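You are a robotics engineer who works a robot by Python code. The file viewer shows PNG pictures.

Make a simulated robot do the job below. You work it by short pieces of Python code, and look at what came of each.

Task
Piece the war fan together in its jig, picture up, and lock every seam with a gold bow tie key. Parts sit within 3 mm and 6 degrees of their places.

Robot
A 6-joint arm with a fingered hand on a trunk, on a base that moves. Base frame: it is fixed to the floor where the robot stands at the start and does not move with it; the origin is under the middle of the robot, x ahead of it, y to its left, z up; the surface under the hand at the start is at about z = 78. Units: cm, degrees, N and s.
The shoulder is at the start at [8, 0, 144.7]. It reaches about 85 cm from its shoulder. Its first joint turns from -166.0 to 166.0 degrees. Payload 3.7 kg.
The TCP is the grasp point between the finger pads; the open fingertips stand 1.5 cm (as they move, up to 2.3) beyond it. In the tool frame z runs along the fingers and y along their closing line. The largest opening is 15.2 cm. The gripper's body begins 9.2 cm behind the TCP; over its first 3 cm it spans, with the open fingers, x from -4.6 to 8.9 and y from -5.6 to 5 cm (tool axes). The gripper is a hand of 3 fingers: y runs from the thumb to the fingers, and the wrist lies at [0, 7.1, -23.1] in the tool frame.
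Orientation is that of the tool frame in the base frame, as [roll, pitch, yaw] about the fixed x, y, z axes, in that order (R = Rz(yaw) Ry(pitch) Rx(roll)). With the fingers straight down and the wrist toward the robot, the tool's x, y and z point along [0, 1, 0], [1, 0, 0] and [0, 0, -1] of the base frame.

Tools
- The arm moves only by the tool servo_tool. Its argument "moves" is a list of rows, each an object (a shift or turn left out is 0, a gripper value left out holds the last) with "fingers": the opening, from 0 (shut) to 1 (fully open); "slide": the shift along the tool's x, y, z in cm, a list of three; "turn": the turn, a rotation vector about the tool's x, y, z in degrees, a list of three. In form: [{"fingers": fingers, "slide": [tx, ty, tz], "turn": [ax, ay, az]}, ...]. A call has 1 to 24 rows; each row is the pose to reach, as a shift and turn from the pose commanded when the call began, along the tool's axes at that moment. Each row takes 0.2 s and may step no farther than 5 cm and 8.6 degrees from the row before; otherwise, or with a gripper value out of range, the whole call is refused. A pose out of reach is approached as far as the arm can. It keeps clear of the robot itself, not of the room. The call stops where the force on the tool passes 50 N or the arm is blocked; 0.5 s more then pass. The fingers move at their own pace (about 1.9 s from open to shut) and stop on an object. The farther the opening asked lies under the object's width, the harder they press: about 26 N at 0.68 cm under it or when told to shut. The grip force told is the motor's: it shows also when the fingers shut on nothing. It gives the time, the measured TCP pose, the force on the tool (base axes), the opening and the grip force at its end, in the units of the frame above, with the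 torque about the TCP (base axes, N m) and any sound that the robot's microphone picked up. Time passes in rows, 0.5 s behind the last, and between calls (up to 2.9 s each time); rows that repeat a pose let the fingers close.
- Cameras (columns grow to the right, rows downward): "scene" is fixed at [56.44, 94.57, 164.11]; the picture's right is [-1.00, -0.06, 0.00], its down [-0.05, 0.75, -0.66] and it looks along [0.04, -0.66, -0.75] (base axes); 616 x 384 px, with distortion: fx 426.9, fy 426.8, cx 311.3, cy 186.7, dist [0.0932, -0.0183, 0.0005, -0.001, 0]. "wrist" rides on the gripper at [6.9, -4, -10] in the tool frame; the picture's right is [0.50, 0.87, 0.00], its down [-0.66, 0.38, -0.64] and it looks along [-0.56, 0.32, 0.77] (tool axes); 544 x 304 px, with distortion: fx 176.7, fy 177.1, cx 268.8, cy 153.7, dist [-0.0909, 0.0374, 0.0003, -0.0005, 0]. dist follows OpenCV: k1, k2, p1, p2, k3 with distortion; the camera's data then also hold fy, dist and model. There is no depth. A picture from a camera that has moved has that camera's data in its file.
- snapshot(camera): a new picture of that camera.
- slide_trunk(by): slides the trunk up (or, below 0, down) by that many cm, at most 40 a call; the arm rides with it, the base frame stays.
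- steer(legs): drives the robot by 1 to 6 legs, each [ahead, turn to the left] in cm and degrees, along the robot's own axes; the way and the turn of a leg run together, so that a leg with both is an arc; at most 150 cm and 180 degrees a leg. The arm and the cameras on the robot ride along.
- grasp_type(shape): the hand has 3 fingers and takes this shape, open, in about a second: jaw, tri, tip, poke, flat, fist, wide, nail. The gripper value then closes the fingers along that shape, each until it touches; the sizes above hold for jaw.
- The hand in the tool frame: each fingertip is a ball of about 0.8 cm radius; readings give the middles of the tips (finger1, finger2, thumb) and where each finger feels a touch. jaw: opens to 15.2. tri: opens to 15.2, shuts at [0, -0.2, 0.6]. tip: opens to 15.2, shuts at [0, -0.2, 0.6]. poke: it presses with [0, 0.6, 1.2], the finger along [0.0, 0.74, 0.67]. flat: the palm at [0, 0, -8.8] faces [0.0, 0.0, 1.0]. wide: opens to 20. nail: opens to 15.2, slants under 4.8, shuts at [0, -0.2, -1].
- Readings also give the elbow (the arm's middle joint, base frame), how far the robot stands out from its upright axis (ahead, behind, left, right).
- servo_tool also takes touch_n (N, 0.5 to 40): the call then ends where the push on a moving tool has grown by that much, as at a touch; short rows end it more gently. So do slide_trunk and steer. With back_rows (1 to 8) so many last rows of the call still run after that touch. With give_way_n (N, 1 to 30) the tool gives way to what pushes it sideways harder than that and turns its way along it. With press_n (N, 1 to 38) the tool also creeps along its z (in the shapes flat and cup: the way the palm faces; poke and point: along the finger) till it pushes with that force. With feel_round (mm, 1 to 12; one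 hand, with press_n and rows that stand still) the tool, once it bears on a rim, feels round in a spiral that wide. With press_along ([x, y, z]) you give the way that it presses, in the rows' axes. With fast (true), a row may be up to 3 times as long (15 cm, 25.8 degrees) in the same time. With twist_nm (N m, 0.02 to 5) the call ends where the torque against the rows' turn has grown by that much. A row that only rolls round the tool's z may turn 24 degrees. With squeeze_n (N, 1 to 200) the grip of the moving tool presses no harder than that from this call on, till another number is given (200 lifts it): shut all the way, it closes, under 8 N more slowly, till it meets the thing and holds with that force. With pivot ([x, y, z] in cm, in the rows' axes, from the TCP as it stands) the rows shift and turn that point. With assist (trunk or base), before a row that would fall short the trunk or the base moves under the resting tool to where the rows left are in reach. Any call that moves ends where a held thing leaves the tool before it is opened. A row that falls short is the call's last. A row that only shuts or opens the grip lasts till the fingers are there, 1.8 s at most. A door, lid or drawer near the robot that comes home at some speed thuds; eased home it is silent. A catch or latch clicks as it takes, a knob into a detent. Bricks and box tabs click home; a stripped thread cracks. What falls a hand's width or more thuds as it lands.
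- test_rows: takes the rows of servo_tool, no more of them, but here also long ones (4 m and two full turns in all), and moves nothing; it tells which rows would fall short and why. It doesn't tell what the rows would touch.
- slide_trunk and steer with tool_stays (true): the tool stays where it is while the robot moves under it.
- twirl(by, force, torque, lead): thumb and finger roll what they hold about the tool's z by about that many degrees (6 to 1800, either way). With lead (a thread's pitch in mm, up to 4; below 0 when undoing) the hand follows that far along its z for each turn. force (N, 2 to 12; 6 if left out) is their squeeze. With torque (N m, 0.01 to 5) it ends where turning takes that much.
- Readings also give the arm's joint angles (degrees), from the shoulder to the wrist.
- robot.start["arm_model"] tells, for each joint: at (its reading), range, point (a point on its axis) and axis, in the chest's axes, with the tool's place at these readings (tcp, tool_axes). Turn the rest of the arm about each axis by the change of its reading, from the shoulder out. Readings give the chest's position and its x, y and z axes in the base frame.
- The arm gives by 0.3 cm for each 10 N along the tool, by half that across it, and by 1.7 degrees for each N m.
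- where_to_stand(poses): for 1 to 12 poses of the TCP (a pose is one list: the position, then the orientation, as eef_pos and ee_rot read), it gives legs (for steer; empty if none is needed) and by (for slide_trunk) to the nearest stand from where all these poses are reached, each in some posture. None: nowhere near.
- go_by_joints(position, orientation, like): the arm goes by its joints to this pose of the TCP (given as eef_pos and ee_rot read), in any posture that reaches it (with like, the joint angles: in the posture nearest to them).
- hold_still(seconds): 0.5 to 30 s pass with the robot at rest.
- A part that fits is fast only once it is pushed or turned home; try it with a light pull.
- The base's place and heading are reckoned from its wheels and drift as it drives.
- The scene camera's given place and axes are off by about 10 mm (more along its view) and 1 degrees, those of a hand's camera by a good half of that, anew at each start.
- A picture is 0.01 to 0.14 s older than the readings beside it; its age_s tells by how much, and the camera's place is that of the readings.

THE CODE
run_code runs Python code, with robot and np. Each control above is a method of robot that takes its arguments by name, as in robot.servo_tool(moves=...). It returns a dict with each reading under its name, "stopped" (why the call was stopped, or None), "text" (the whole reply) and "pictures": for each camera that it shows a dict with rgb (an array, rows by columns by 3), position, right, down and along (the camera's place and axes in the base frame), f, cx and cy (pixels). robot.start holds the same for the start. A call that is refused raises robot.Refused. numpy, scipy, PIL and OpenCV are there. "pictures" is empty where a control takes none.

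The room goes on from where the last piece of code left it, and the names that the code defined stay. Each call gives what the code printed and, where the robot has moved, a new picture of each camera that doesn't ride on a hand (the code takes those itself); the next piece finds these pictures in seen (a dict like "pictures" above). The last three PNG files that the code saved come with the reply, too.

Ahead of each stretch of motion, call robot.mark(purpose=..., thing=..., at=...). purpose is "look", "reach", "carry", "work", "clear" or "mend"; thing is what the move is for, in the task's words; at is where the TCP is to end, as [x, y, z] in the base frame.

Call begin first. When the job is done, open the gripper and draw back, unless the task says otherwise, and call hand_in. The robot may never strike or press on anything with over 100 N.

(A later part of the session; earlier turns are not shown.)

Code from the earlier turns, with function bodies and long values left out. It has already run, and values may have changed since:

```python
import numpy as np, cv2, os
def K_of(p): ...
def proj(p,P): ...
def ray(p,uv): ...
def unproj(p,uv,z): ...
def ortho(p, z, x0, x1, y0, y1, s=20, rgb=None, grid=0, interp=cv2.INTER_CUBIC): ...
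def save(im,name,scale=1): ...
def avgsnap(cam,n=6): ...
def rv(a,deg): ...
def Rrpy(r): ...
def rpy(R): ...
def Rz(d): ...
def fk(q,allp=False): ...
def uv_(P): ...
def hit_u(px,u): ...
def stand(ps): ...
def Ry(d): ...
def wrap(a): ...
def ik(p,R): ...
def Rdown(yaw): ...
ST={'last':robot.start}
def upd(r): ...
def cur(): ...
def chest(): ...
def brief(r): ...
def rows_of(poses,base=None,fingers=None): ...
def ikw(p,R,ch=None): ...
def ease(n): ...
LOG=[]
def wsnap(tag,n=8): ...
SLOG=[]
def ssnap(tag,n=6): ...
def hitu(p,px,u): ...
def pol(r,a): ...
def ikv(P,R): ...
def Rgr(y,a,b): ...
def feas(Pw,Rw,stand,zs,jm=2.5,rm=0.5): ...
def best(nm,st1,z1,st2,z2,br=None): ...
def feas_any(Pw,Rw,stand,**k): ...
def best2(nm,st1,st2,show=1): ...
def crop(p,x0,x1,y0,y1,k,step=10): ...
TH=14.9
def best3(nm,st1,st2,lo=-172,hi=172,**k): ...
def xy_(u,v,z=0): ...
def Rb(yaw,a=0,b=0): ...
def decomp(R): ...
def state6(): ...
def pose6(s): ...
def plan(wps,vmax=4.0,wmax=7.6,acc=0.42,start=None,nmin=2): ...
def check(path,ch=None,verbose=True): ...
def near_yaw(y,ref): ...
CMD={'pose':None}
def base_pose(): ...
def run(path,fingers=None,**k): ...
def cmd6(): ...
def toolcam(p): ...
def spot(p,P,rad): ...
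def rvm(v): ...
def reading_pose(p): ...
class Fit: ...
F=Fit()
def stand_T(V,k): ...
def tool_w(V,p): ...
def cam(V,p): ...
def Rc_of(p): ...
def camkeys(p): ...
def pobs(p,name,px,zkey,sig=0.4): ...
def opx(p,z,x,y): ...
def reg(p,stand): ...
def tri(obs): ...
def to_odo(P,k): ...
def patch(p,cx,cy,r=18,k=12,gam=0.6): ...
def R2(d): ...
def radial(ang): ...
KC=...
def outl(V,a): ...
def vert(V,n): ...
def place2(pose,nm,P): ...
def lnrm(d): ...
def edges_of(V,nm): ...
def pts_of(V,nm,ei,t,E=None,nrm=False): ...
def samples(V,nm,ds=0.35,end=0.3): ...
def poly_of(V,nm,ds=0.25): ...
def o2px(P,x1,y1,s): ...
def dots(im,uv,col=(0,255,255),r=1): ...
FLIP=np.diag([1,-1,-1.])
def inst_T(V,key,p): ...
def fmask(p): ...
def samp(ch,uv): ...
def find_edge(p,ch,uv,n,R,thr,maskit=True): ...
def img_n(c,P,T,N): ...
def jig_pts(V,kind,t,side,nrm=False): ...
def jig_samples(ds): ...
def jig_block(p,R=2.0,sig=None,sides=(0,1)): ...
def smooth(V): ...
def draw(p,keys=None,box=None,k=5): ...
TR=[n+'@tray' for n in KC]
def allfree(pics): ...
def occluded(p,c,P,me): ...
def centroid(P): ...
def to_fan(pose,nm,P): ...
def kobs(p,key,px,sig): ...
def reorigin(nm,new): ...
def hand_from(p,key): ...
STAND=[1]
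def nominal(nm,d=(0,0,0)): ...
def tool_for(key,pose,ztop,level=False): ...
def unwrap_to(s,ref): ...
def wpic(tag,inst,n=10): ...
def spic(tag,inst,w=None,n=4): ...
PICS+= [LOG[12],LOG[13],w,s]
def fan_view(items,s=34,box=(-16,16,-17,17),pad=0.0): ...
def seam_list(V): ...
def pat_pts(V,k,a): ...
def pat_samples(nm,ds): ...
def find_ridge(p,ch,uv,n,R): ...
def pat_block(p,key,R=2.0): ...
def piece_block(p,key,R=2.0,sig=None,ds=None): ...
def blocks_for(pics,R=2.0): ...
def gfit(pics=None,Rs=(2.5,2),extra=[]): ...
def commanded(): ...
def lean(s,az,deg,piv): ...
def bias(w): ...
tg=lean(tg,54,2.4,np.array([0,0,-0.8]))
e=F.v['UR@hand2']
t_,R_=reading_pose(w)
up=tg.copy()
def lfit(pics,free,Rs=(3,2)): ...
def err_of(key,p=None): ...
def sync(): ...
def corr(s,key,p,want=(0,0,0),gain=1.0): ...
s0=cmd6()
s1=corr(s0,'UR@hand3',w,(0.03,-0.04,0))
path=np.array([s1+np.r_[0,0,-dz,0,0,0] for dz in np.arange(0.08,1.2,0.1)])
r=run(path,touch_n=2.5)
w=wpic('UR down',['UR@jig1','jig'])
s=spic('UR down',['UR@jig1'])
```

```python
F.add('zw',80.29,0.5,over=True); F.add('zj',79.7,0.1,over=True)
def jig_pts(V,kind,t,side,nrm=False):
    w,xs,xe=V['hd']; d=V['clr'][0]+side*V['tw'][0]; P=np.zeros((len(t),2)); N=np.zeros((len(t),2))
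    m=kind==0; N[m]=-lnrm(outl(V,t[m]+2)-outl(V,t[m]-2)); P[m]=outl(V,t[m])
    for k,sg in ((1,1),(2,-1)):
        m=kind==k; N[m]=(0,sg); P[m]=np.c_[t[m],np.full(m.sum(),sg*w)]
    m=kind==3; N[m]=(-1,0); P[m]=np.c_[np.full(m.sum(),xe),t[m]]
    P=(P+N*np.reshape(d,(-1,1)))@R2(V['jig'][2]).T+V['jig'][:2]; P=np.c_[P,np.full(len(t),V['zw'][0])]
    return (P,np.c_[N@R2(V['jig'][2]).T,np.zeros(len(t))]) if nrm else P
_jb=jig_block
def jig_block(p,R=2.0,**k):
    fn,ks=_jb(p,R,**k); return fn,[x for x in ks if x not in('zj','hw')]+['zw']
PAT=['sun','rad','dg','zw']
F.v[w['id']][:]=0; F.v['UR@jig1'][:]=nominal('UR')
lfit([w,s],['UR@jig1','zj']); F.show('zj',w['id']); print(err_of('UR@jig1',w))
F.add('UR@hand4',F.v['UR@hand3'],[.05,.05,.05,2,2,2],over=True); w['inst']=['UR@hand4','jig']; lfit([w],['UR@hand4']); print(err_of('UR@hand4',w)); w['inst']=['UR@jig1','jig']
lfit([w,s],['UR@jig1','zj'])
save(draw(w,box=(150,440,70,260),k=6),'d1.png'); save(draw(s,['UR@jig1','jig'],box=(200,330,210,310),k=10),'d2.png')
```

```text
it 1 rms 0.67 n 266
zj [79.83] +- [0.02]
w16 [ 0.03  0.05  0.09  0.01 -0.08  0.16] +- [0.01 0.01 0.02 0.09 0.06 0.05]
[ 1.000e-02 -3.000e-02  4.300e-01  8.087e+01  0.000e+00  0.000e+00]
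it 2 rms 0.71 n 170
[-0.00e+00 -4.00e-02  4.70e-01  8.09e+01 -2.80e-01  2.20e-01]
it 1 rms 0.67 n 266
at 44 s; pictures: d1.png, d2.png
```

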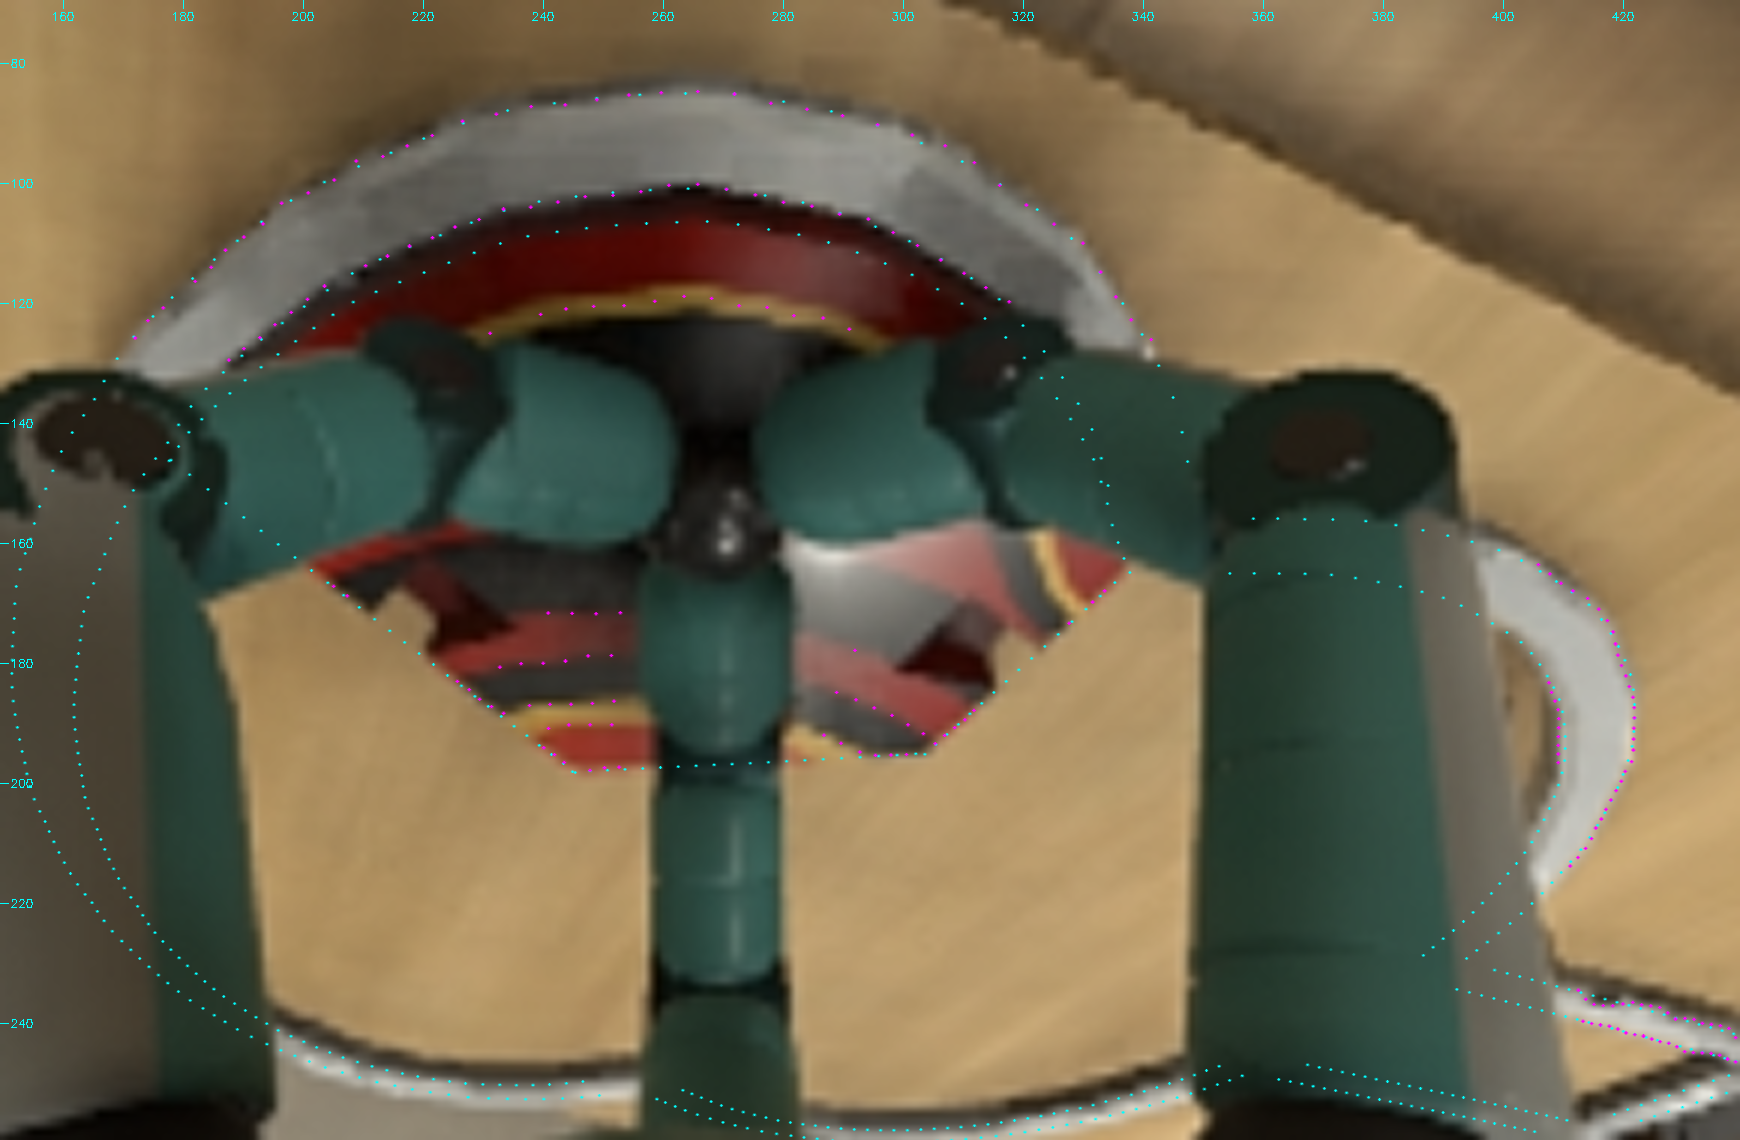

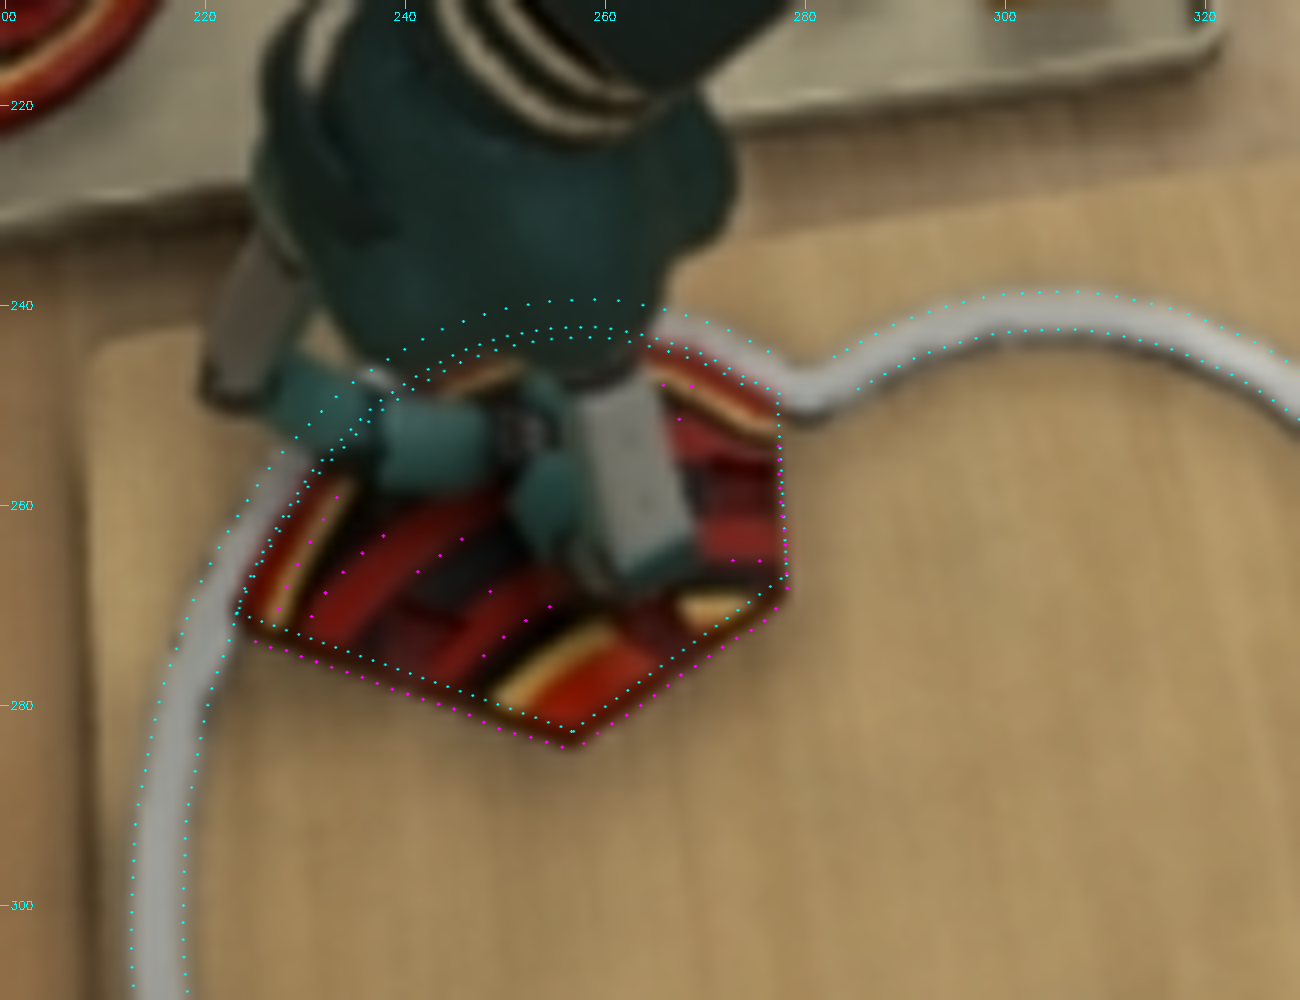

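```python
ZS=np.arange(104,148,2.)
YW=np.arange(0,360,2.)
RY=np.array([Rdown(y) for y in YW])
def marg(P,Rs,stand,zs,hov=2.5):
    """worst normalised margin (1 = 1 cm of reach or 3 deg of a joint), bench frame"""
    u,v,h=stand; Rh=Rz(h); M=np.full(len(Rs),9.)
    for dz in (hov,0):
        q,m,ez=ikv(Rh.T@(np.array(P)+[0,0,dz]-[u,v,zs]),Rh.T@Rs)
        M=np.minimum.reduce([M,m,(q[:,5]+115)/3,(172-np.abs(q[:,6]))/3,(ez+zs-87)/2])
    return M,q[:,6]
def opt(P1,P2,D,s1,s2,lo=-172,hi=172,same=False,zpen=0.02,cap=1.5):
    A=[marg(P1,RY,s1,z) for z in ZS]; B=[marg(P2,Rz(D)@RY,s2,z) for z in ZS]; best=None
    for a in range(len(ZS)):
        for b in ([a] if same else range(len(ZS))):
            m=np.minimum(A[a][0],B[b][0]); q1,q2=A[a][1],B[b][1]
            m=np.where((np.abs(q1-q2)<200)&(q1>lo)&(q1<hi)&(q2>lo)&(q2<hi),m,-99); i=m.argmax(); sc=min(m[i],cap)+0.01*m[i]-zpen*abs(ZS[a]-ZS[b])
            if best is None or sc>best[0]: best=(sc,'m%.1f yaw%d z%d>%d j7 %d>%d'%(m[i],YW[i],ZS[a],ZS[b],q1[i],q2[i]))
    return best[1]
PK={n:uv_(np.r_[F.v[n+'@tray'][:2],79.45]) for n in KC}; PL={n:uv_(np.r_[nominal(n)[:2],80.6]) for n in KC}
DEL={n:wrap(F.v['jig'][2]-F.v[n+'@tray'][2]) for n in KC}
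for n in KC: print(n,PK[n].round(1),PL[n].round(1),round(DEL[n],1))
b=uv_(np.r_[np.array([25.55,-8.65])+F.v['st1'][:2],0]); S1=(b[0],b[1],0.44+F.v['st1'][2]-TH); print(S1)
jc=uv_(F.v['jig'][:2])
STG=np.r_[jc[:2]+[-6.0,-1.5],80.6]
for D in (0,5,10): print('B stage',D,opt(PK['B'],STG,D,S1,S1,hi=0,same=True))
for S2 in ((22.8,6,0),(22.8,9,0),(22.8,9,15),(22.8,12,0)):
    print(S2)
    print('  UL carried',opt(PK['UL'],PL['UL'],DEL['UL'],S1,S2,hi=0),'|',opt(PK['UL'],PL['UL'],DEL['UL'],S1,S2,hi=0,same=True))
    print('  B regrasp',opt(STG,PL['B'],DEL['B']-5,S2,S2,hi=0,same=True),'|',opt(STG,PL['B'],DEL['B']-5,S2,S2,lo=0,same=True))
    print('  B carried',opt(PK['B'],PL['B'],DEL['B'],S1,S2))
    for n in ('T','H','LR','LL','C'): print('  ',n,opt(PK[n],PL[n],DEL[n],S2,S2,lo=0),'|',opt(PK[n],PL[n],DEL[n],S2,S2,hi=0))
```

```text
T [77.7  7.1 79.4] [86.7 33.  80.6] -89.6
UL [ 78.2 -39.4  79.4] [82.7 42.7 80.6] 160.6
LL [ 78.8 -22.7  79.4] [71.8 42.  80.6] -9.6
B [ 92.3 -38.5  79.4] [65.6 34.2 80.6] -119.6
LR [92.6  6.  79.4] [70.8 25.  80.6] 130.5
UR [ 92.6 -24.8  79.4] [81.6 23.6 80.6] 20.1
C [93.2 -8.9 79.4] [76.5 33.2 80.6] 50.9
H [78.1 -7.7 79.4] [54.1 33.2 80.6] 100.4
(np.float64(22.751276980285972), np.float64(-15.187647609271059), np.float64(-14.5804328423739))
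B stage 0 m-1.0 yaw242 z104>104 j7 -170>-97
B stage 5 m-0.4 yaw242 z104>104 j7 -170>-101
B stage 10 m0.2 yaw242 z104>104 j7 -170>-109
(22.8, 6, 0)
  UL carried m1.1 yaw136 z124>122 j7 -69>-167 | m0.6 yaw136 z124>124 j7 -69>-166
  B regrasp m-0.0 yaw298 z138>138 j7 -170>-34 | m-0.2 yaw80 z136>136 j7 35>171
  B carried m0.1 yaw294 z108>138 j7 127>-35
   T m0.7 yaw34 z134>126 j7 49>167 | m-5.0 yaw268 z146>106 j7 -171>-67
   H m6.7 yaw280 z134>134 j7 144>113 | m5.5 yaw190 z132>132 j7 -106>-145
   LR m1.7 yaw282 z124>138 j7 163>54 | m-4.1 yaw158 z104>130 j7 -72>-171
   LL m1.5 yaw336 z116>116 j7 86>165 | m2.0 yaw226 z122>122 j7 -165>-85
   C m1.9 yaw268 z116>116 j7 165>163 | m1.5 yaw234 z116>116 j7 -151>-165
(22.8, 9, 0)
  UL carried m1.0 yaw134 z124>126 j7 -67>-167 | m0.9 yaw134 z124>124 j7 -67>-168
  B regrasp m0.2 yaw294 z140>140 j7 -169>-34 | m-0.0 yaw78 z138>138 j7 33>169
  B carried m0.4 yaw292 z104>140 j7 134>-37
   T m0.7 yaw30 z134>130 j7 50>167 | m-4.3 yaw260 z124>106 j7 -171>-62
   H m6.5 yaw276 z134>134 j7 145>113 | m5.4 yaw194 z132>132 j7 -112>-153
   LR m1.7 yaw278 z124>138 j7 164>56 | m-4.3 yaw154 z104>128 j7 -71>-171
   LL m1.5 yaw330 z112>126 j7 90>166 | m2.4 yaw224 z126>126 j7 -163>-83
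   C m1.5 yaw266 z114>116 j7 165>163 | m1.5 yaw232 z112>116 j7 -153>-166
(22.8, 9, 15)
  UL carried m0.8 yaw132 z124>124 j7 -65>-168 | m0.8 yaw132 z124>124 j7 -65>-168
  B regrasp m0.8 yaw290 z140>140 j7 -166>-35 | m0.5 yaw76 z138>138 j7 36>168
  B carried m0.8 yaw286 z106>140 j7 140>-36
   T m0.6 yaw28 z132>130 j7 52>168 | m-3.4 yaw262 z146>106 j7 -171>-65
   H m6.1 yaw270 z134>134 j7 149>116 | m4.7 yaw192 z132>132 j7 -112>-154
   LR m1.5 yaw276 z122>138 j7 165>56 | m-4.7 yaw152 z104>132 j7 -71>-171
   LL m1.3 yaw324 z106>140 j7 97>166 | m2.7 yaw222 z128>128 j7 -161>-82
   C m1.6 yaw264 z108>118 j7 166>162 | m1.4 yaw230 z104>118 j7 -155>-166
(22.8, 12, 0)
  UL carried m0.8 yaw132 z124>128 j7 -65>-168 | m0.7 yaw130 z124>124 j7 -62>-167
  B regrasp m0.3 yaw290 z142>142 j7 -167>-33 | m0.0 yaw74 z140>140 j7 33>169
  B carried m0.6 yaw290 z104>140 j7 137>-41
   T m0.3 yaw28 z132>132 j7 52>166 | m-3.3 yaw256 z122>106 j7 -171>-61
   H m6.0 yaw268 z134>134 j7 150>116 | m4.7 yaw192 z132>132 j7 -113>-155
   LR m1.5 yaw274 z124>140 j7 166>54 | m-4.6 yaw150 z104>128 j7 -70>-171
   LL m1.2 yaw322 z106>144 j7 97>165 | m2.5 yaw222 z128>128 j7 -162>-84
   C m1.5 yaw264 z108>118 j7 165>161 | m1.4 yaw230 z104>118 j7 -156>-167
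at 44 s; pictures: none, as the robot has not moved
```

```python
full=np.vstack([outl(F.v,np.arange(-170,171,2.))]).astype(np.float32)
obst=[poly_of(F.v,n).astype(np.float32) for n in ('UR','UL')]
PBq=poly_of(F.v,'B',0.7)-KC['B']
def clear_of(c,rot):
    Q=PBq@R2(rot).T+c
    a=min(cv2.pointPolygonTest(full,(float(x),float(y)),True) for x,y in Q)
    if a<0.3: return a
    return min([a]+[-cv2.pointPolygonTest(o,(float(x),float(y)),True) for o in obst for x,y in Q])
res=[]
S2=(22.8,9,15); jth=F.v['jig'][2]
for D in (0,4,8,12,16):
    rot=F.v['B@tray'][2]+D-jth; bestc=None
    for cx in np.arange(-9,0,0.5):
        for cy in np.arange(-7,3,0.5):
            c=np.array([cx,cy]); P=uv_(np.r_[F.v['jig'][:2]+R2(jth)@c,80.6]); d=np.hypot(P[0]-30.5,P[1]+17.2)
            if bestc is not None and d>bestc[0]: continue
            if clear_of(c,rot)>0.5: bestc=(d,c,P)
    d,c,P=bestc
    print(D,round(d,1),c,opt(PK['B'],P,D,S1,S1,hi=0,same=True),'|',opt(P,PL['B'],DEL['B']-D,S2,S2,hi=0,same=True))
    for z in (112,108): print('     ',z,np.minimum(marg(PK['B'],RY,S1,z)[0],marg(P,Rz(D)@RY,S1,z)[0])[100:127].max().round(2))
```

```text
0 62.3 [-4.5 -3. ] m-0.5 yaw242 z104>104 j7 -170>-99 | m1.0 yaw288 z140>140 j7 -167>-38
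      112 -0.73
      108 -0.37
4 62.3 [-4.5 -3. ] m-0.0 yaw242 z104>104 j7 -170>-103 | m0.7 yaw288 z140>140 j7 -167>-34
      112 -0.3
      108 -0.13
8 61.9 [-4.5 -3.5] m0.6 yaw240 z104>104 j7 -168>-110 | m0.5 yaw288 z140>140 j7 -168>-30
      112 0.34
      108 0.58
12 61.9 [-4.5 -3.5] m1.1 yaw240 z106>106 j7 -167>-113 | m0.3 yaw288 z140>140 j7 -168>-27
      112 0.81
      108 1.0
16 61.9 [-4.5 -3.5] m1.4 yaw238 z104>104 j7 -166>-117 | m0.2 yaw288 z140>140 j7 -168>-23
      112 1.04
      108 1.31
at 44 s; pictures: none, as the robot has not moved
```

```python
PICS+=[LOG[15],LOG[16],SLOG[-2],SLOG[-1]]
OPEN=0.19
def odo6(Pw,yaw_w,a=0,b=0):
    Rs,ts=stand_T(F.v,STAND[0]); return np.r_[Rs.T@(np.array(Pw)-ts),yaw_w-F.v['st%d'%STAND[0]][2],a,b]
def release(up=1.9):
    sync(); s0=cmd6()
    return np.array([s0+np.r_[0,0,dz,0,0,0] for dz in (0.04,0.08,0.15,0.5,1.1,up)])
rel=release(); s1=rel[-1]
hv=unwrap_to(odo6(np.r_[F.v['B@tray'][:2],81.6],240+TH),s1[3])
a=s1+np.r_[1.2,-3,1.3,-1,0,0]; a[4:]*=0.7; mid=(s1+hv)/2; mid[:2]+=[1.5,1.0]; mid[2]=85; mid[4:]=0
pre=hv+np.r_[-0.8,2.0,1.5,0.8,0,0]
path=plan([a,mid,pre,hv],vmax=4.4,start=s1,acc=0.5); check(rel); check(path)
robot.mark(purpose='clear',thing='upper right piece of the war fan',at=[float(x) for x in s1[:3]])
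r=run(rel,fingers=OPEN)
robot.mark(purpose='reach',thing='bottom piece of the war fan',at=[float(hv[0]),float(hv[1]),79.45])
r=run(path)
TR.remove('UR@tray')
w=wpic('B hover',TR); F.add('UR@jig2',F.v['UR@jig1'],[.2,.2,2],over=True); s=spic('B hover',['UR@jig2','jig'])
lfit([s],['UR@jig2']); print('UR',err_of('UR@jig2'))
lfit([w],['B@tray']); F.show('B@tray',w['id']); save(draw(w,k=3),'d1.png')
```

```text
n 6 reach margin 0.2 j6 min -71.8 j7 -123..-126 (max abs 126) elbow z 104.6 j2max 71 j4 24..28
n 17 reach margin 1.3 j6 min -91.0 j7 -130..-167 (max abs 167) elbow z 95.5 j2max 68 j4 37..72
{'stopped': None, 'time': 46.3, 'eef_pos': [72.61, 44.0, 82.31], 'ee_rot': [-178.3, 1.6, -82.4], 'wrist_force': [0.3, -0.4, 0.6], 'torque': [0.0, -0.04, 0.01], 'gripper_width': 2.89, 'grip_force': 0.0, 'joint angles': [-58.0, 71.0, 0.0, 27.7, -32.0, -71.4, -125.6]}
{'stopped': None, 'time': 50.2, 'eef_pos': [98.5, -13.2, 81.26], 'ee_rot': [179.9, 0.3, -105.2], 'wrist_force': [-0.8, 1.1, -0.2], 'torque': [0.0, -0.04, 0.04], 'gripper_width': 2.89, 'grip_force': 0.1, 'joint angles': [3.1, 63.4, 0.0, 42.8, -8.5, -67.1, -166.9]}
it 0 rms 0.6 n 98
UR [ 4.000e-02 -5.000e-02  3.700e-01  8.087e+01  0.000e+00  0.000e+00]
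it 1 rms 0.48 n 311
B@tray [ 99.1  -13.47 135.01] +- [0.02 0.02 0.12]
w17 [ 0.02  0.05  0.05  0.05 -0.04 -0.16] +- [0.02 0.02 0.02 0.05 0.05 0.06]
at 50 s; pictures: scene, d1.png
```

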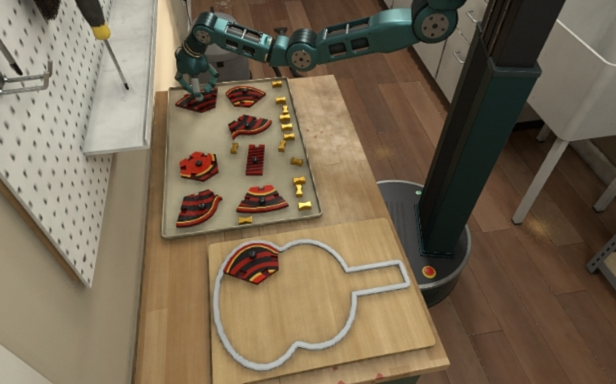

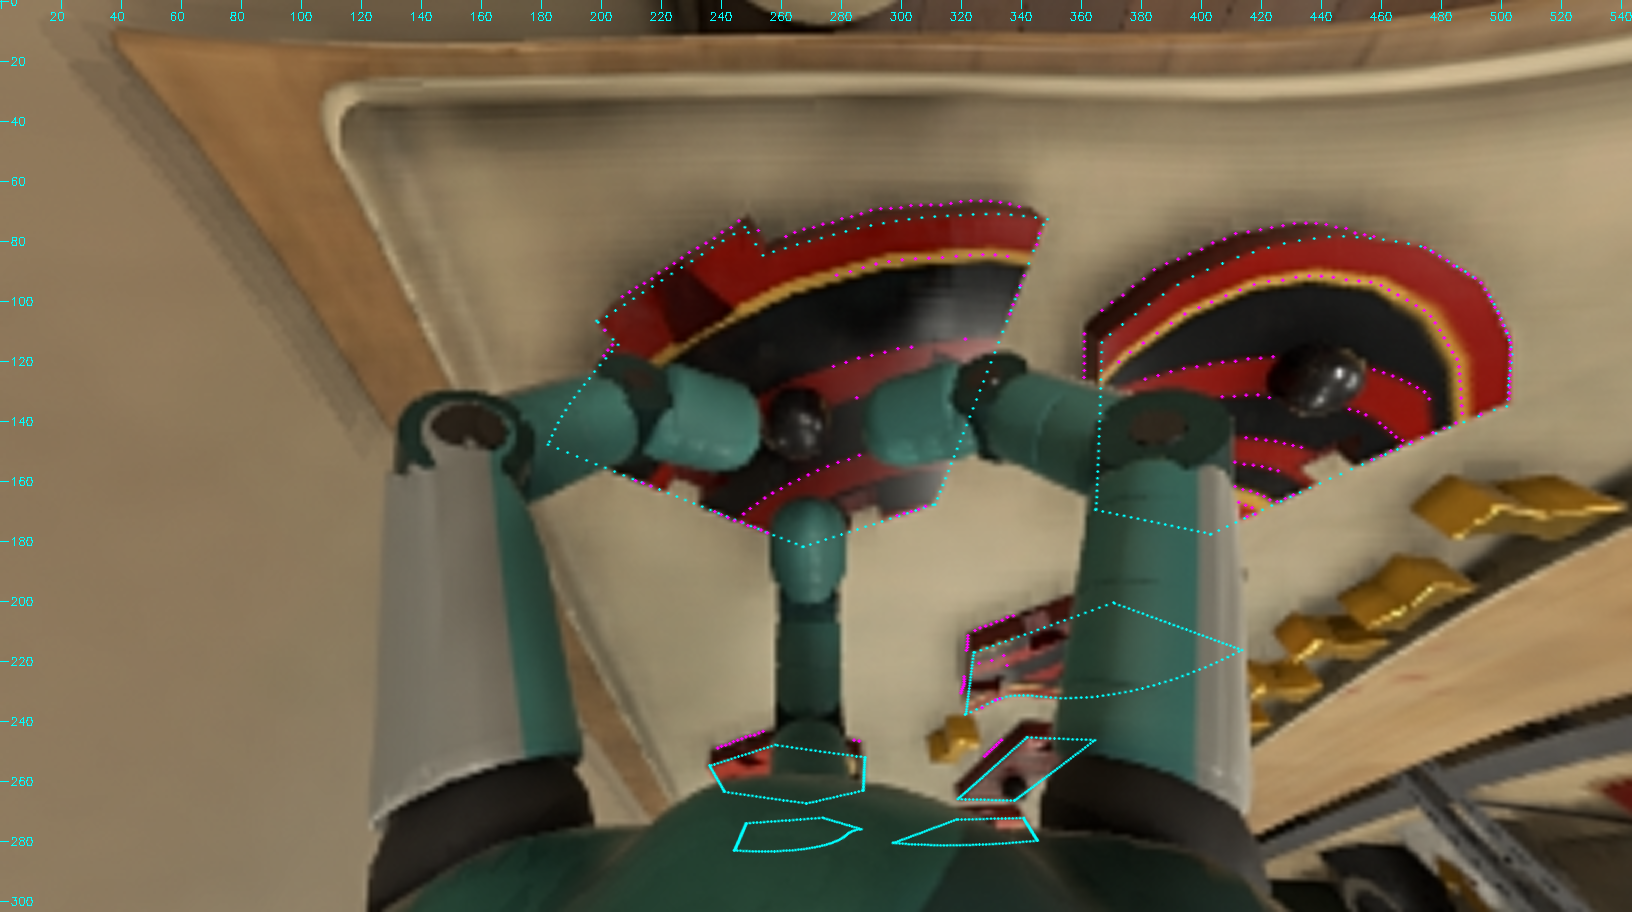

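```python
def set_knob(p,key,px):
    nm=key.split('@')[0]; R,t=inst_T(F.v,key,p); P=unproj(cam(F.v,p),px,t[2]+0.52); new=to_fan(F.v[key],nm,P); print(nm,'knob',KC[nm].round(2),'->',new.round(2)); reorigin(nm,new)
set_knob(w,'B@tray',(265.5,140.7)); set_knob(w,'UL@tray',(437.5,126.3))
print(commanded()[0],CMD['pose'][0],reading_pose(w)[0])
def pinch(key,w,ztop):
    """from the hover of picture w: centre on the knob, touch the plate, shut."""
    sync(); s0=cmd6(); t,R=tool_w(F.v,w); Rs,ts=stand_T(F.v,STAND[0])
    K=np.r_[F.v[key][:2],ztop]-R@np.array([0,0.03,-0.17]); d=Rs.T@(K-t); print('shift',d.round(2))
    z1=s0[2]+d[2]; zs=list(np.linspace(s0[2],z1+0.45,max(2,int(np.ceil((s0[2]-z1-0.45)/0.48)))+1)[1:])+list(np.arange(z1+0.28,z1-0.45,-0.14))
    path=np.array([np.r_[s0[:2]+d[:2]*min(1,(i+1)/2),z,s0[3:]] for i,z in enumerate(zs)]); check(path)
    r=run(path,touch_n=3)
    r=upd(robot.servo_tool(moves=[{'fingers':0}]*4,squeeze_n=5,press_n=3)); CMD['pose']=None; brief(r); print(r['fingertips'],r.get('touch'))
    return r
r=pinch('B@tray',w,F.v['ztop'][0])
F.add('B@tray2',F.v['B@tray'],[.2,.2,2],over=True)
w=wpic('B grip',['B@tray2','UL@tray']); lfit([w],['B@tray2']); h0=hand_from(w,'B@tray2'); print(h0.round(2)); save(draw(w,box=(150,440,60,230),k=6),'d1.png')
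```

```text
B knob [-9.54  0.86] -> [-9.21  0.67]
UL knob [7.64 9.18] -> [7.7  9.34]
[ 98.57242659 -13.149522    81.32      ] [ 98.77579288 -13.11425199  81.6       ] [ 98.52229412 -13.09433838  81.26554914]
shift [ 0.15  0.27 -1.87]
n 9 reach margin 1.3 j6 min -65.7 j7 -167..-166 (max abs 167) elbow z 100.4 j2max 64 j4 38..41
{'stopped': "stopped in row 9: the force on the tool changed by as much as was asked; the commanded pose now lies on the row's line, as far along as the tool got", 'time': 52.5, 'eef_pos': [98.8, -12.93, 79.32], 'ee_rot': [180.0, 0.3, -105.2], 'wrist_force': [0.2, 0.2, 1.7], 'torque': [-0.04, -0.02, 0.0], 'gripper_width': 2.91, 'grip_force': 0.0, 'joint angles': [2.9, 63.4, 0.0, 38.6, -9.1, -62.9, -165.9]}
{'stopped': None, 'time': 54.3, 'eef_pos': [98.78, -12.86, 79.27], 'ee_rot': [180.0, 0.3, -105.2], 'wrist_force': [-0.7, -0.3, 2.2], 'torque': [0.0, 0.02, -0.01], 'gripper_width': 1.67, 'grip_force': 4.9, 'joint angles': [2.9, 63.3, 0.0, 38.5, -9.1, -62.8, -165.9]}
[[1.34, 0.78, -1.15], [-1.34, 0.76, -1.09], [0.02, -1.6, -1.08]] [[0.99, 0.53, -0.92], [-0.88, 0.54, -0.81], [-0.05, -1.13, -0.95]]
it 2 rms 0.48 n 242
[ 3.000e-02  9.000e-02 -2.500e-01 -1.000e-02  2.400e-01 -1.195e+02]
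at 54 s; pictures: scene, d1.png
```

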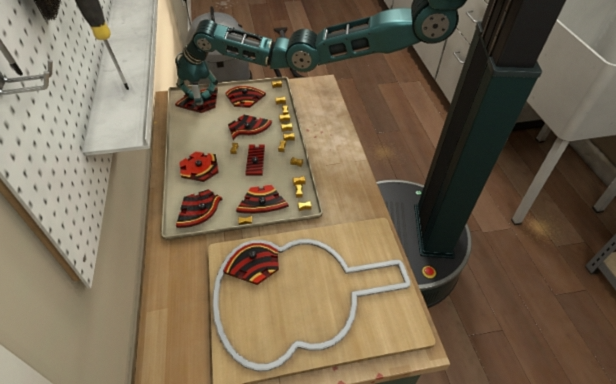

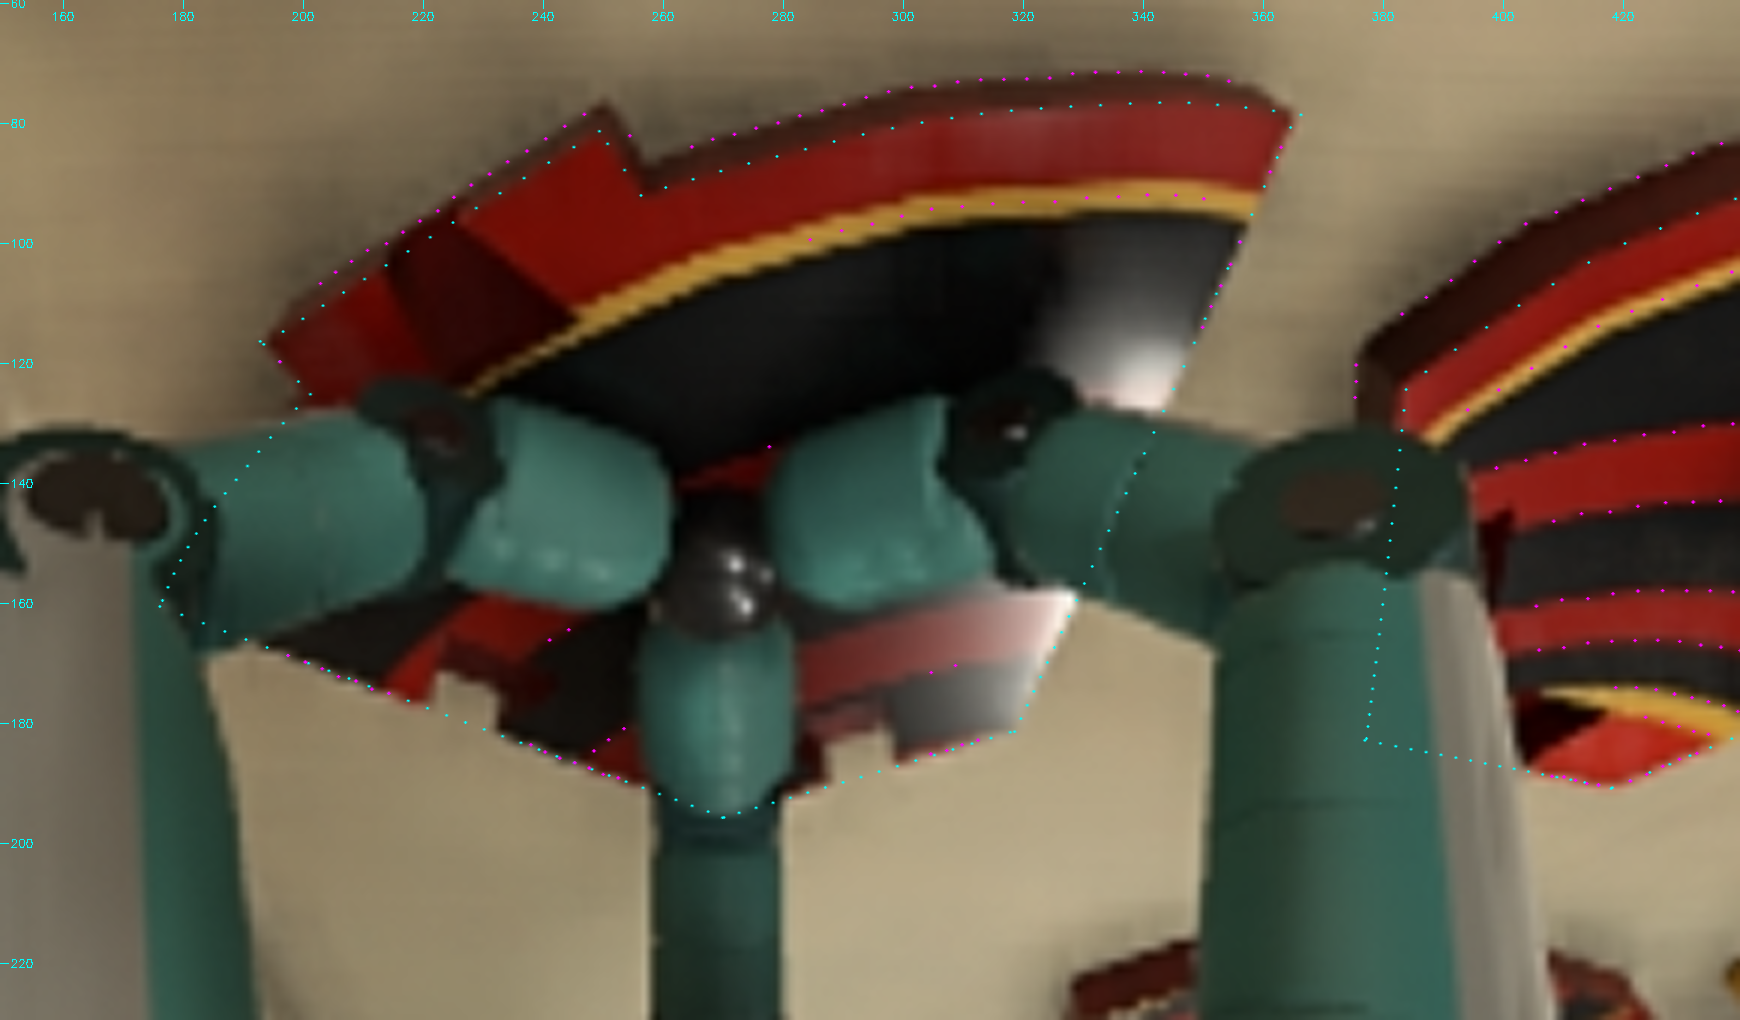

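```python
PICS+=[LOG[17],LOG[18]]
F.add('B@hand',h0,[.06,.06,.06,2,2,2],over=True); TR.remove('B@tray')
PBq=poly_of(F.v,'B',0.7)-KC['B']; D=6; jth=F.v['jig'][2]; rot=F.v['B@tray2'][2]+D-jth; bestc=None
for cx in np.arange(-7,-2,0.25):
    for cy in np.arange(-5,0,0.25):
        c=np.array([cx,cy]); P=uv_(np.r_[F.v['jig'][:2]+R2(jth)@c,80.6]); d=np.hypot(P[0]-30.5,P[1]+17.2)
        if bestc is not None and d>bestc[0]: continue
        if clear_of(c,rot)>0.65: bestc=(d,c,P)
print(bestc); stg=np.r_[F.v['jig'][:2]+R2(jth)@bestc[1],jth+rot]
sync(); s0=cmd6()
tg=unwrap_to(tool_for('B@hand',stg,80.87+0.9),s0[3]); check([tg]); 
tg=lean(tg,66,1.6,np.array([0,0,-0.8])); check([tg,tg-np.r_[0,0,1,0,0,0]])
def lift_rows(s0,zs=(0.35,1.0,1.8)): return np.array([s0+np.r_[0,0,z,0,0,0] for z in zs])
def carry_path(s0,tg,zc=84.5,bow=(0,0),vmax=3.8,via=None):
    d=tg-s0; L=np.linalg.norm(d[:2]); f=min(0.3,2.0/L); g=min(0.3,3.0/L)
    a=s0+np.r_[0,0,1.8,0,0,0]; b=s0+d*f; b[2]=zc-1.0; m=s0+d*0.5; m[2]=zc; m[:2]+=bow; e=tg-d*g; e[2]=max(tg[2]+1.2,zc-0.8)
    return np.vstack([lift_rows(s0)[:2],plan([a,b]+([m] if via is None else via)+[e,tg],vmax=vmax,start=s0+np.r_[0,0,1.0,0,0,0],acc=0.4)])
path=carry_path(s0,tg,bow=(3.5,2.5)); o=check(path); print(np.round(np.c_[path,o[:,5:9]],1))
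```

```text
(np.float64(62.4604314510305), array([-4.5 , -2.75]), array([70.66030318, 30.63780456, 80.6       ]))
n 1 reach margin -0.8 j6 min -84.2 j7 -97..-97 (max abs 97) elbow z 108.1 j2max 77 j4 14..14
n 2 reach margin -0.4 j6 min -82.9 j7 -96..-96 (max abs 96) elbow z 107.4 j2max 77 j4 14..14
n 25 reach margin -0.2 j6 min -101.4 j7 -166..-96 (max abs 166) elbow z 94.0 j2max 77 j4 14..77
[[ 9.880e+01 -1.290e+01  7.950e+01 -1.052e+02 -0.000e+00 -3.000e-01
  -6.300e+01 -1.660e+02  1.400e+00  1.006e+02]
 [ 9.880e+01 -1.290e+01  8.020e+01 -1.052e+02 -0.000e+00 -3.000e-01
  -6.410e+01 -1.662e+02  1.500e+00  1.007e+02]
 [ 9.870e+01 -1.280e+01  8.140e+01 -1.052e+02  0.000e+00 -3.000e-01
  -6.610e+01 -1.665e+02  1.700e+00  1.009e+02]
 [ 9.800e+01 -1.170e+01  8.320e+01 -1.051e+02  0.000e+00 -3.000e-01
  -7.200e+01 -1.664e+02  2.700e+00  1.001e+02]
 [ 9.640e+01 -8.700e+00  8.370e+01 -1.048e+02  0.000e+00 -4.000e-01
  -7.820e+01 -1.649e+02  4.400e+00  9.800e+01]
 [ 9.480e+01 -5.500e+00  8.400e+01 -1.045e+02  0.000e+00 -4.000e-01
  -8.260e+01 -1.630e+02  5.800e+00  9.660e+01]
 [ 9.330e+01 -2.100e+00  8.410e+01 -1.042e+02  1.000e-01 -5.000e-01
  -8.590e+01 -1.608e+02  6.900e+00  9.560e+01]
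 [ 9.190e+01  1.200e+00  8.430e+01 -1.040e+02  1.000e-01 -6.000e-01
  -8.850e+01 -1.585e+02  7.700e+00  9.490e+01]
 [ 9.050e+01  4.600e+00  8.430e+01 -1.037e+02  1.000e-01 -6.000e-01
  -9.070e+01 -1.561e+02  8.300e+00  9.440e+01]
 [ 8.910e+01  7.900e+00  8.440e+01 -1.034e+02  1.000e-01 -7.000e-01
  -9.240e+01 -1.536e+02  8.700e+00  9.410e+01]
 [ 8.760e+01  1.120e+01  8.450e+01 -1.031e+02  1.000e-01 -8.000e-01
  -9.380e+01 -1.510e+02  8.900e+00  9.400e+01]
 [ 8.600e+01  1.450e+01  8.450e+01 -1.028e+02  2.000e-01 -8.000e-01
  -9.500e+01 -1.483e+02  8.900e+00  9.400e+01]
 [ 8.430e+01  1.770e+01  8.450e+01 -1.025e+02  2.000e-01 -9.000e-01
  -9.600e+01 -1.456e+02  8.800e+00  9.410e+01]
 [ 8.240e+01  2.080e+01  8.450e+01 -1.022e+02  2.000e-01 -9.000e-01
  -9.700e+01 -1.428e+02  8.600e+00  9.420e+01]
 [ 8.030e+01  2.380e+01  8.450e+01 -1.019e+02  2.000e-01 -1.000e+00
  -9.810e+01 -1.400e+02  8.500e+00  9.430e+01]
 [ 7.810e+01  2.670e+01  8.450e+01 -1.016e+02  2.000e-01 -1.100e+00
  -9.920e+01 -1.373e+02  8.300e+00  9.450e+01]
 [ 7.570e+01  2.940e+01  8.440e+01 -1.013e+02  3.000e-01 -1.100e+00
  -1.002e+02 -1.344e+02  8.000e+00  9.470e+01]
 [ 7.330e+01  3.210e+01  8.440e+01 -1.010e+02  3.000e-01 -1.200e+00
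  -1.010e+02 -1.313e+02  7.600e+00  9.510e+01]
 [ 7.080e+01  3.480e+01  8.430e+01 -1.008e+02  3.000e-01 -1.300e+00
  -1.014e+02 -1.279e+02  6.900e+00  9.560e+01]
 [ 6.830e+01  3.750e+01  8.420e+01 -1.005e+02  3.000e-01 -1.300e+00
  -1.014e+02 -1.242e+02  6.000e+00  9.640e+01]
 [ 6.590e+01  4.020e+01  8.410e+01 -1.002e+02  3.000e-01 -1.400e+00
  -1.006e+02 -1.200e+02  4.900e+00  9.760e+01]
 [ 6.360e+01  4.300e+01  8.390e+01 -9.990e+01  4.000e-01 -1.400e+00
  -9.880e+01 -1.149e+02  3.400e+00  9.940e+01]
 [ 6.150e+01  4.580e+01  8.370e+01 -9.960e+01  4.000e-01 -1.500e+00
  -9.500e+01 -1.085e+02  1.700e+00  1.022e+02]
 [ 6.050e+01  4.730e+01  8.230e+01 -9.940e+01  4.000e-01 -1.500e+00
  -8.890e+01 -1.019e+02  4.000e-01  1.049e+02]
 [ 6.000e+01  4.810e+01  8.150e+01 -9.940e+01  4.000e-01 -1.500e+00
  -8.290e+01 -9.620e+01 -2.000e-01  1.080e+02]]
at 54 s; pictures: scene
```

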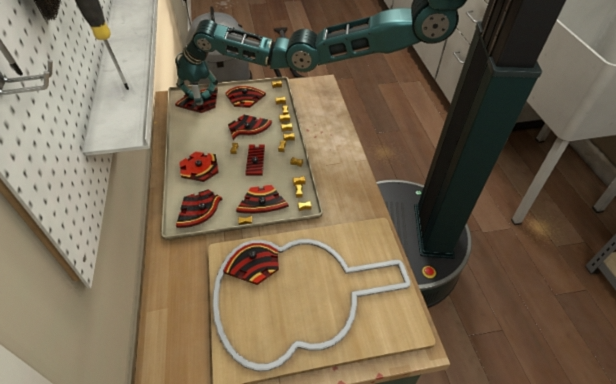

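```python
np.set_printoptions(suppress=True,linewidth=170)
cands={}
for D in (8,11,14):
    rot=F.v['B@tray2'][2]+D-jth; bestc=None
    for cx in np.arange(-7,-2,0.25):
        for cy in np.arange(-5,0,0.25):
            c=np.array([cx,cy]); P=uv_(np.r_[F.v['jig'][:2]+R2(jth)@c,80.6]); d=np.hypot(P[0]-30.5,P[1]+17.2)
            if bestc is not None and d>bestc[0]: continue
            if clear_of(c,rot)>0.5: bestc=(d,c,P)
    stg=np.r_[F.v['jig'][:2]+R2(jth)@bestc[1],jth+rot]
    tg=lean(unwrap_to(tool_for('B@hand',stg,80.87+0.9),s0[3]),66,2.0,np.array([0,0,-0.8])); print(D,bestc[1]); check([tg,tg-np.r_[0,0,1,0,0,0]]); cands[D]=(stg,tg)
    for S2 in ((22.8,9,15),(22.8,10,30),(22.8,12,30)):
        print('   ',S2,opt(bestc[2],PL['B'],DEL['B']-D,S2,S2,hi=0,same=True),'| UL',opt(PK['UL'],PL['UL'],DEL['UL'],S1,S2,hi=0,same=True))
```

```text
8 [-4.5 -3. ]
n 2 reach margin 0.2 j6 min -86.7 j7 -102..-101 (max abs 102) elbow z 104.6 j2max 71 j4 24..26
    (22.8, 9, 15) m0.5 yaw288 z140>140 j7 -167>-30 | UL m0.8 yaw132 z124>124 j7 -65>-168
    (22.8, 10, 30) m0.2 yaw286 z142>142 j7 -170>-29 | UL m0.6 yaw128 z124>124 j7 -60>-167
    (22.8, 12, 30) m0.8 yaw282 z142>142 j7 -167>-30 | UL m0.5 yaw128 z124>124 j7 -60>-169
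11 [-4.75 -3.  ]
n 2 reach margin 0.7 j6 min -87.8 j7 -107..-106 (max abs 107) elbow z 102.8 j2max 68 j4 31..33
    (22.8, 9, 15) m0.3 yaw288 z140>140 j7 -167>-28 | UL m0.8 yaw132 z124>124 j7 -65>-168
    (22.8, 10, 30) m0.0 yaw286 z142>142 j7 -170>-26 | UL m0.6 yaw128 z124>124 j7 -60>-167
    (22.8, 12, 30) m0.7 yaw282 z142>142 j7 -167>-27 | UL m0.5 yaw128 z124>124 j7 -60>-169
14 [-4.5  -3.25]
n 2 reach margin 1.1 j6 min -87.6 j7 -111..-110 (max abs 111) elbow z 101.6 j2max 66 j4 36..37
    (22.8, 9, 15) m0.2 yaw288 z140>140 j7 -168>-25 | UL m0.8 yaw132 z124>124 j7 -65>-168
    (22.8, 10, 30) m-0.1 yaw286 z142>142 j7 -170>-23 | UL m0.6 yaw128 z124>124 j7 -60>-167
    (22.8, 12, 30) m0.5 yaw282 z142>142 j7 -168>-25 | UL m0.5 yaw128 z124>124 j7 -60>-169
at 54 s; pictures: none, as the robot has not moved
```

```python
stg,tg=cands[11]
path=carry_path(s0,tg,bow=(3.5,2.5)); 
if len(path)>24: path=carry_path(s0,tg,bow=(3.5,2.5),vmax=4.1)
check(path)
robot.mark(purpose='carry',thing='bottom piece of the war fan, to a resting spot for a new grip',at=[float(tg[0]),float(tg[1]),80.6])
r=run(path); print(r['fingertips'])
w=wpic('B over stage',['B@hand','jig','UR@jig2']); s=spic('B over stage',['B@hand'],w)
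lfit([w,s],['B@hand']); F.show('B@hand',w['id']); R,t=inst_T(F.v,'B@hand',w); print(t,stg)
save(draw(w,k=3),'d1.png')
```

```text
n 23 reach margin 0.9 j6 min -100.6 j7 -166..-107 (max abs 167) elbow z 93.7 j2max 68 j4 33..78
{'stopped': None, 'time': 59.4, 'eef_pos': [59.82, 47.79, 81.57], 'ee_rot': [-179.6, 1.9, -94.4], 'wrist_force': [0.2, 0.3, -0.7], 'torque': [0.04, 0.02, -0.01], 'gripper_width': 1.6, 'grip_force': 4.9, 'joint angles': [-71.0, 67.5, 0.0, 34.0, -38.6, -88.4, -106.9]}
[[1.29, 0.85, -1.09], [-1.24, 0.8, -1.12], [0.02, -1.6, -1.08]]
it 3 rms 1.01 n 458
B@hand [  -0.02    0.06   -0.23   -0.65    0.03 -119.46] +- [0.01 0.01 0.02 0.24 0.26 0.15]
w19 [ 0.09 -0.08  0.11 -0.37 -0.03 -0.05] +- [0.01 0.   0.01 0.04 0.02 0.03]
[60.28981925 47.48187718 81.87609402] [ 60.23185628  47.46928208 146.00256772]
at 59 s; pictures: scene, d1.png
```

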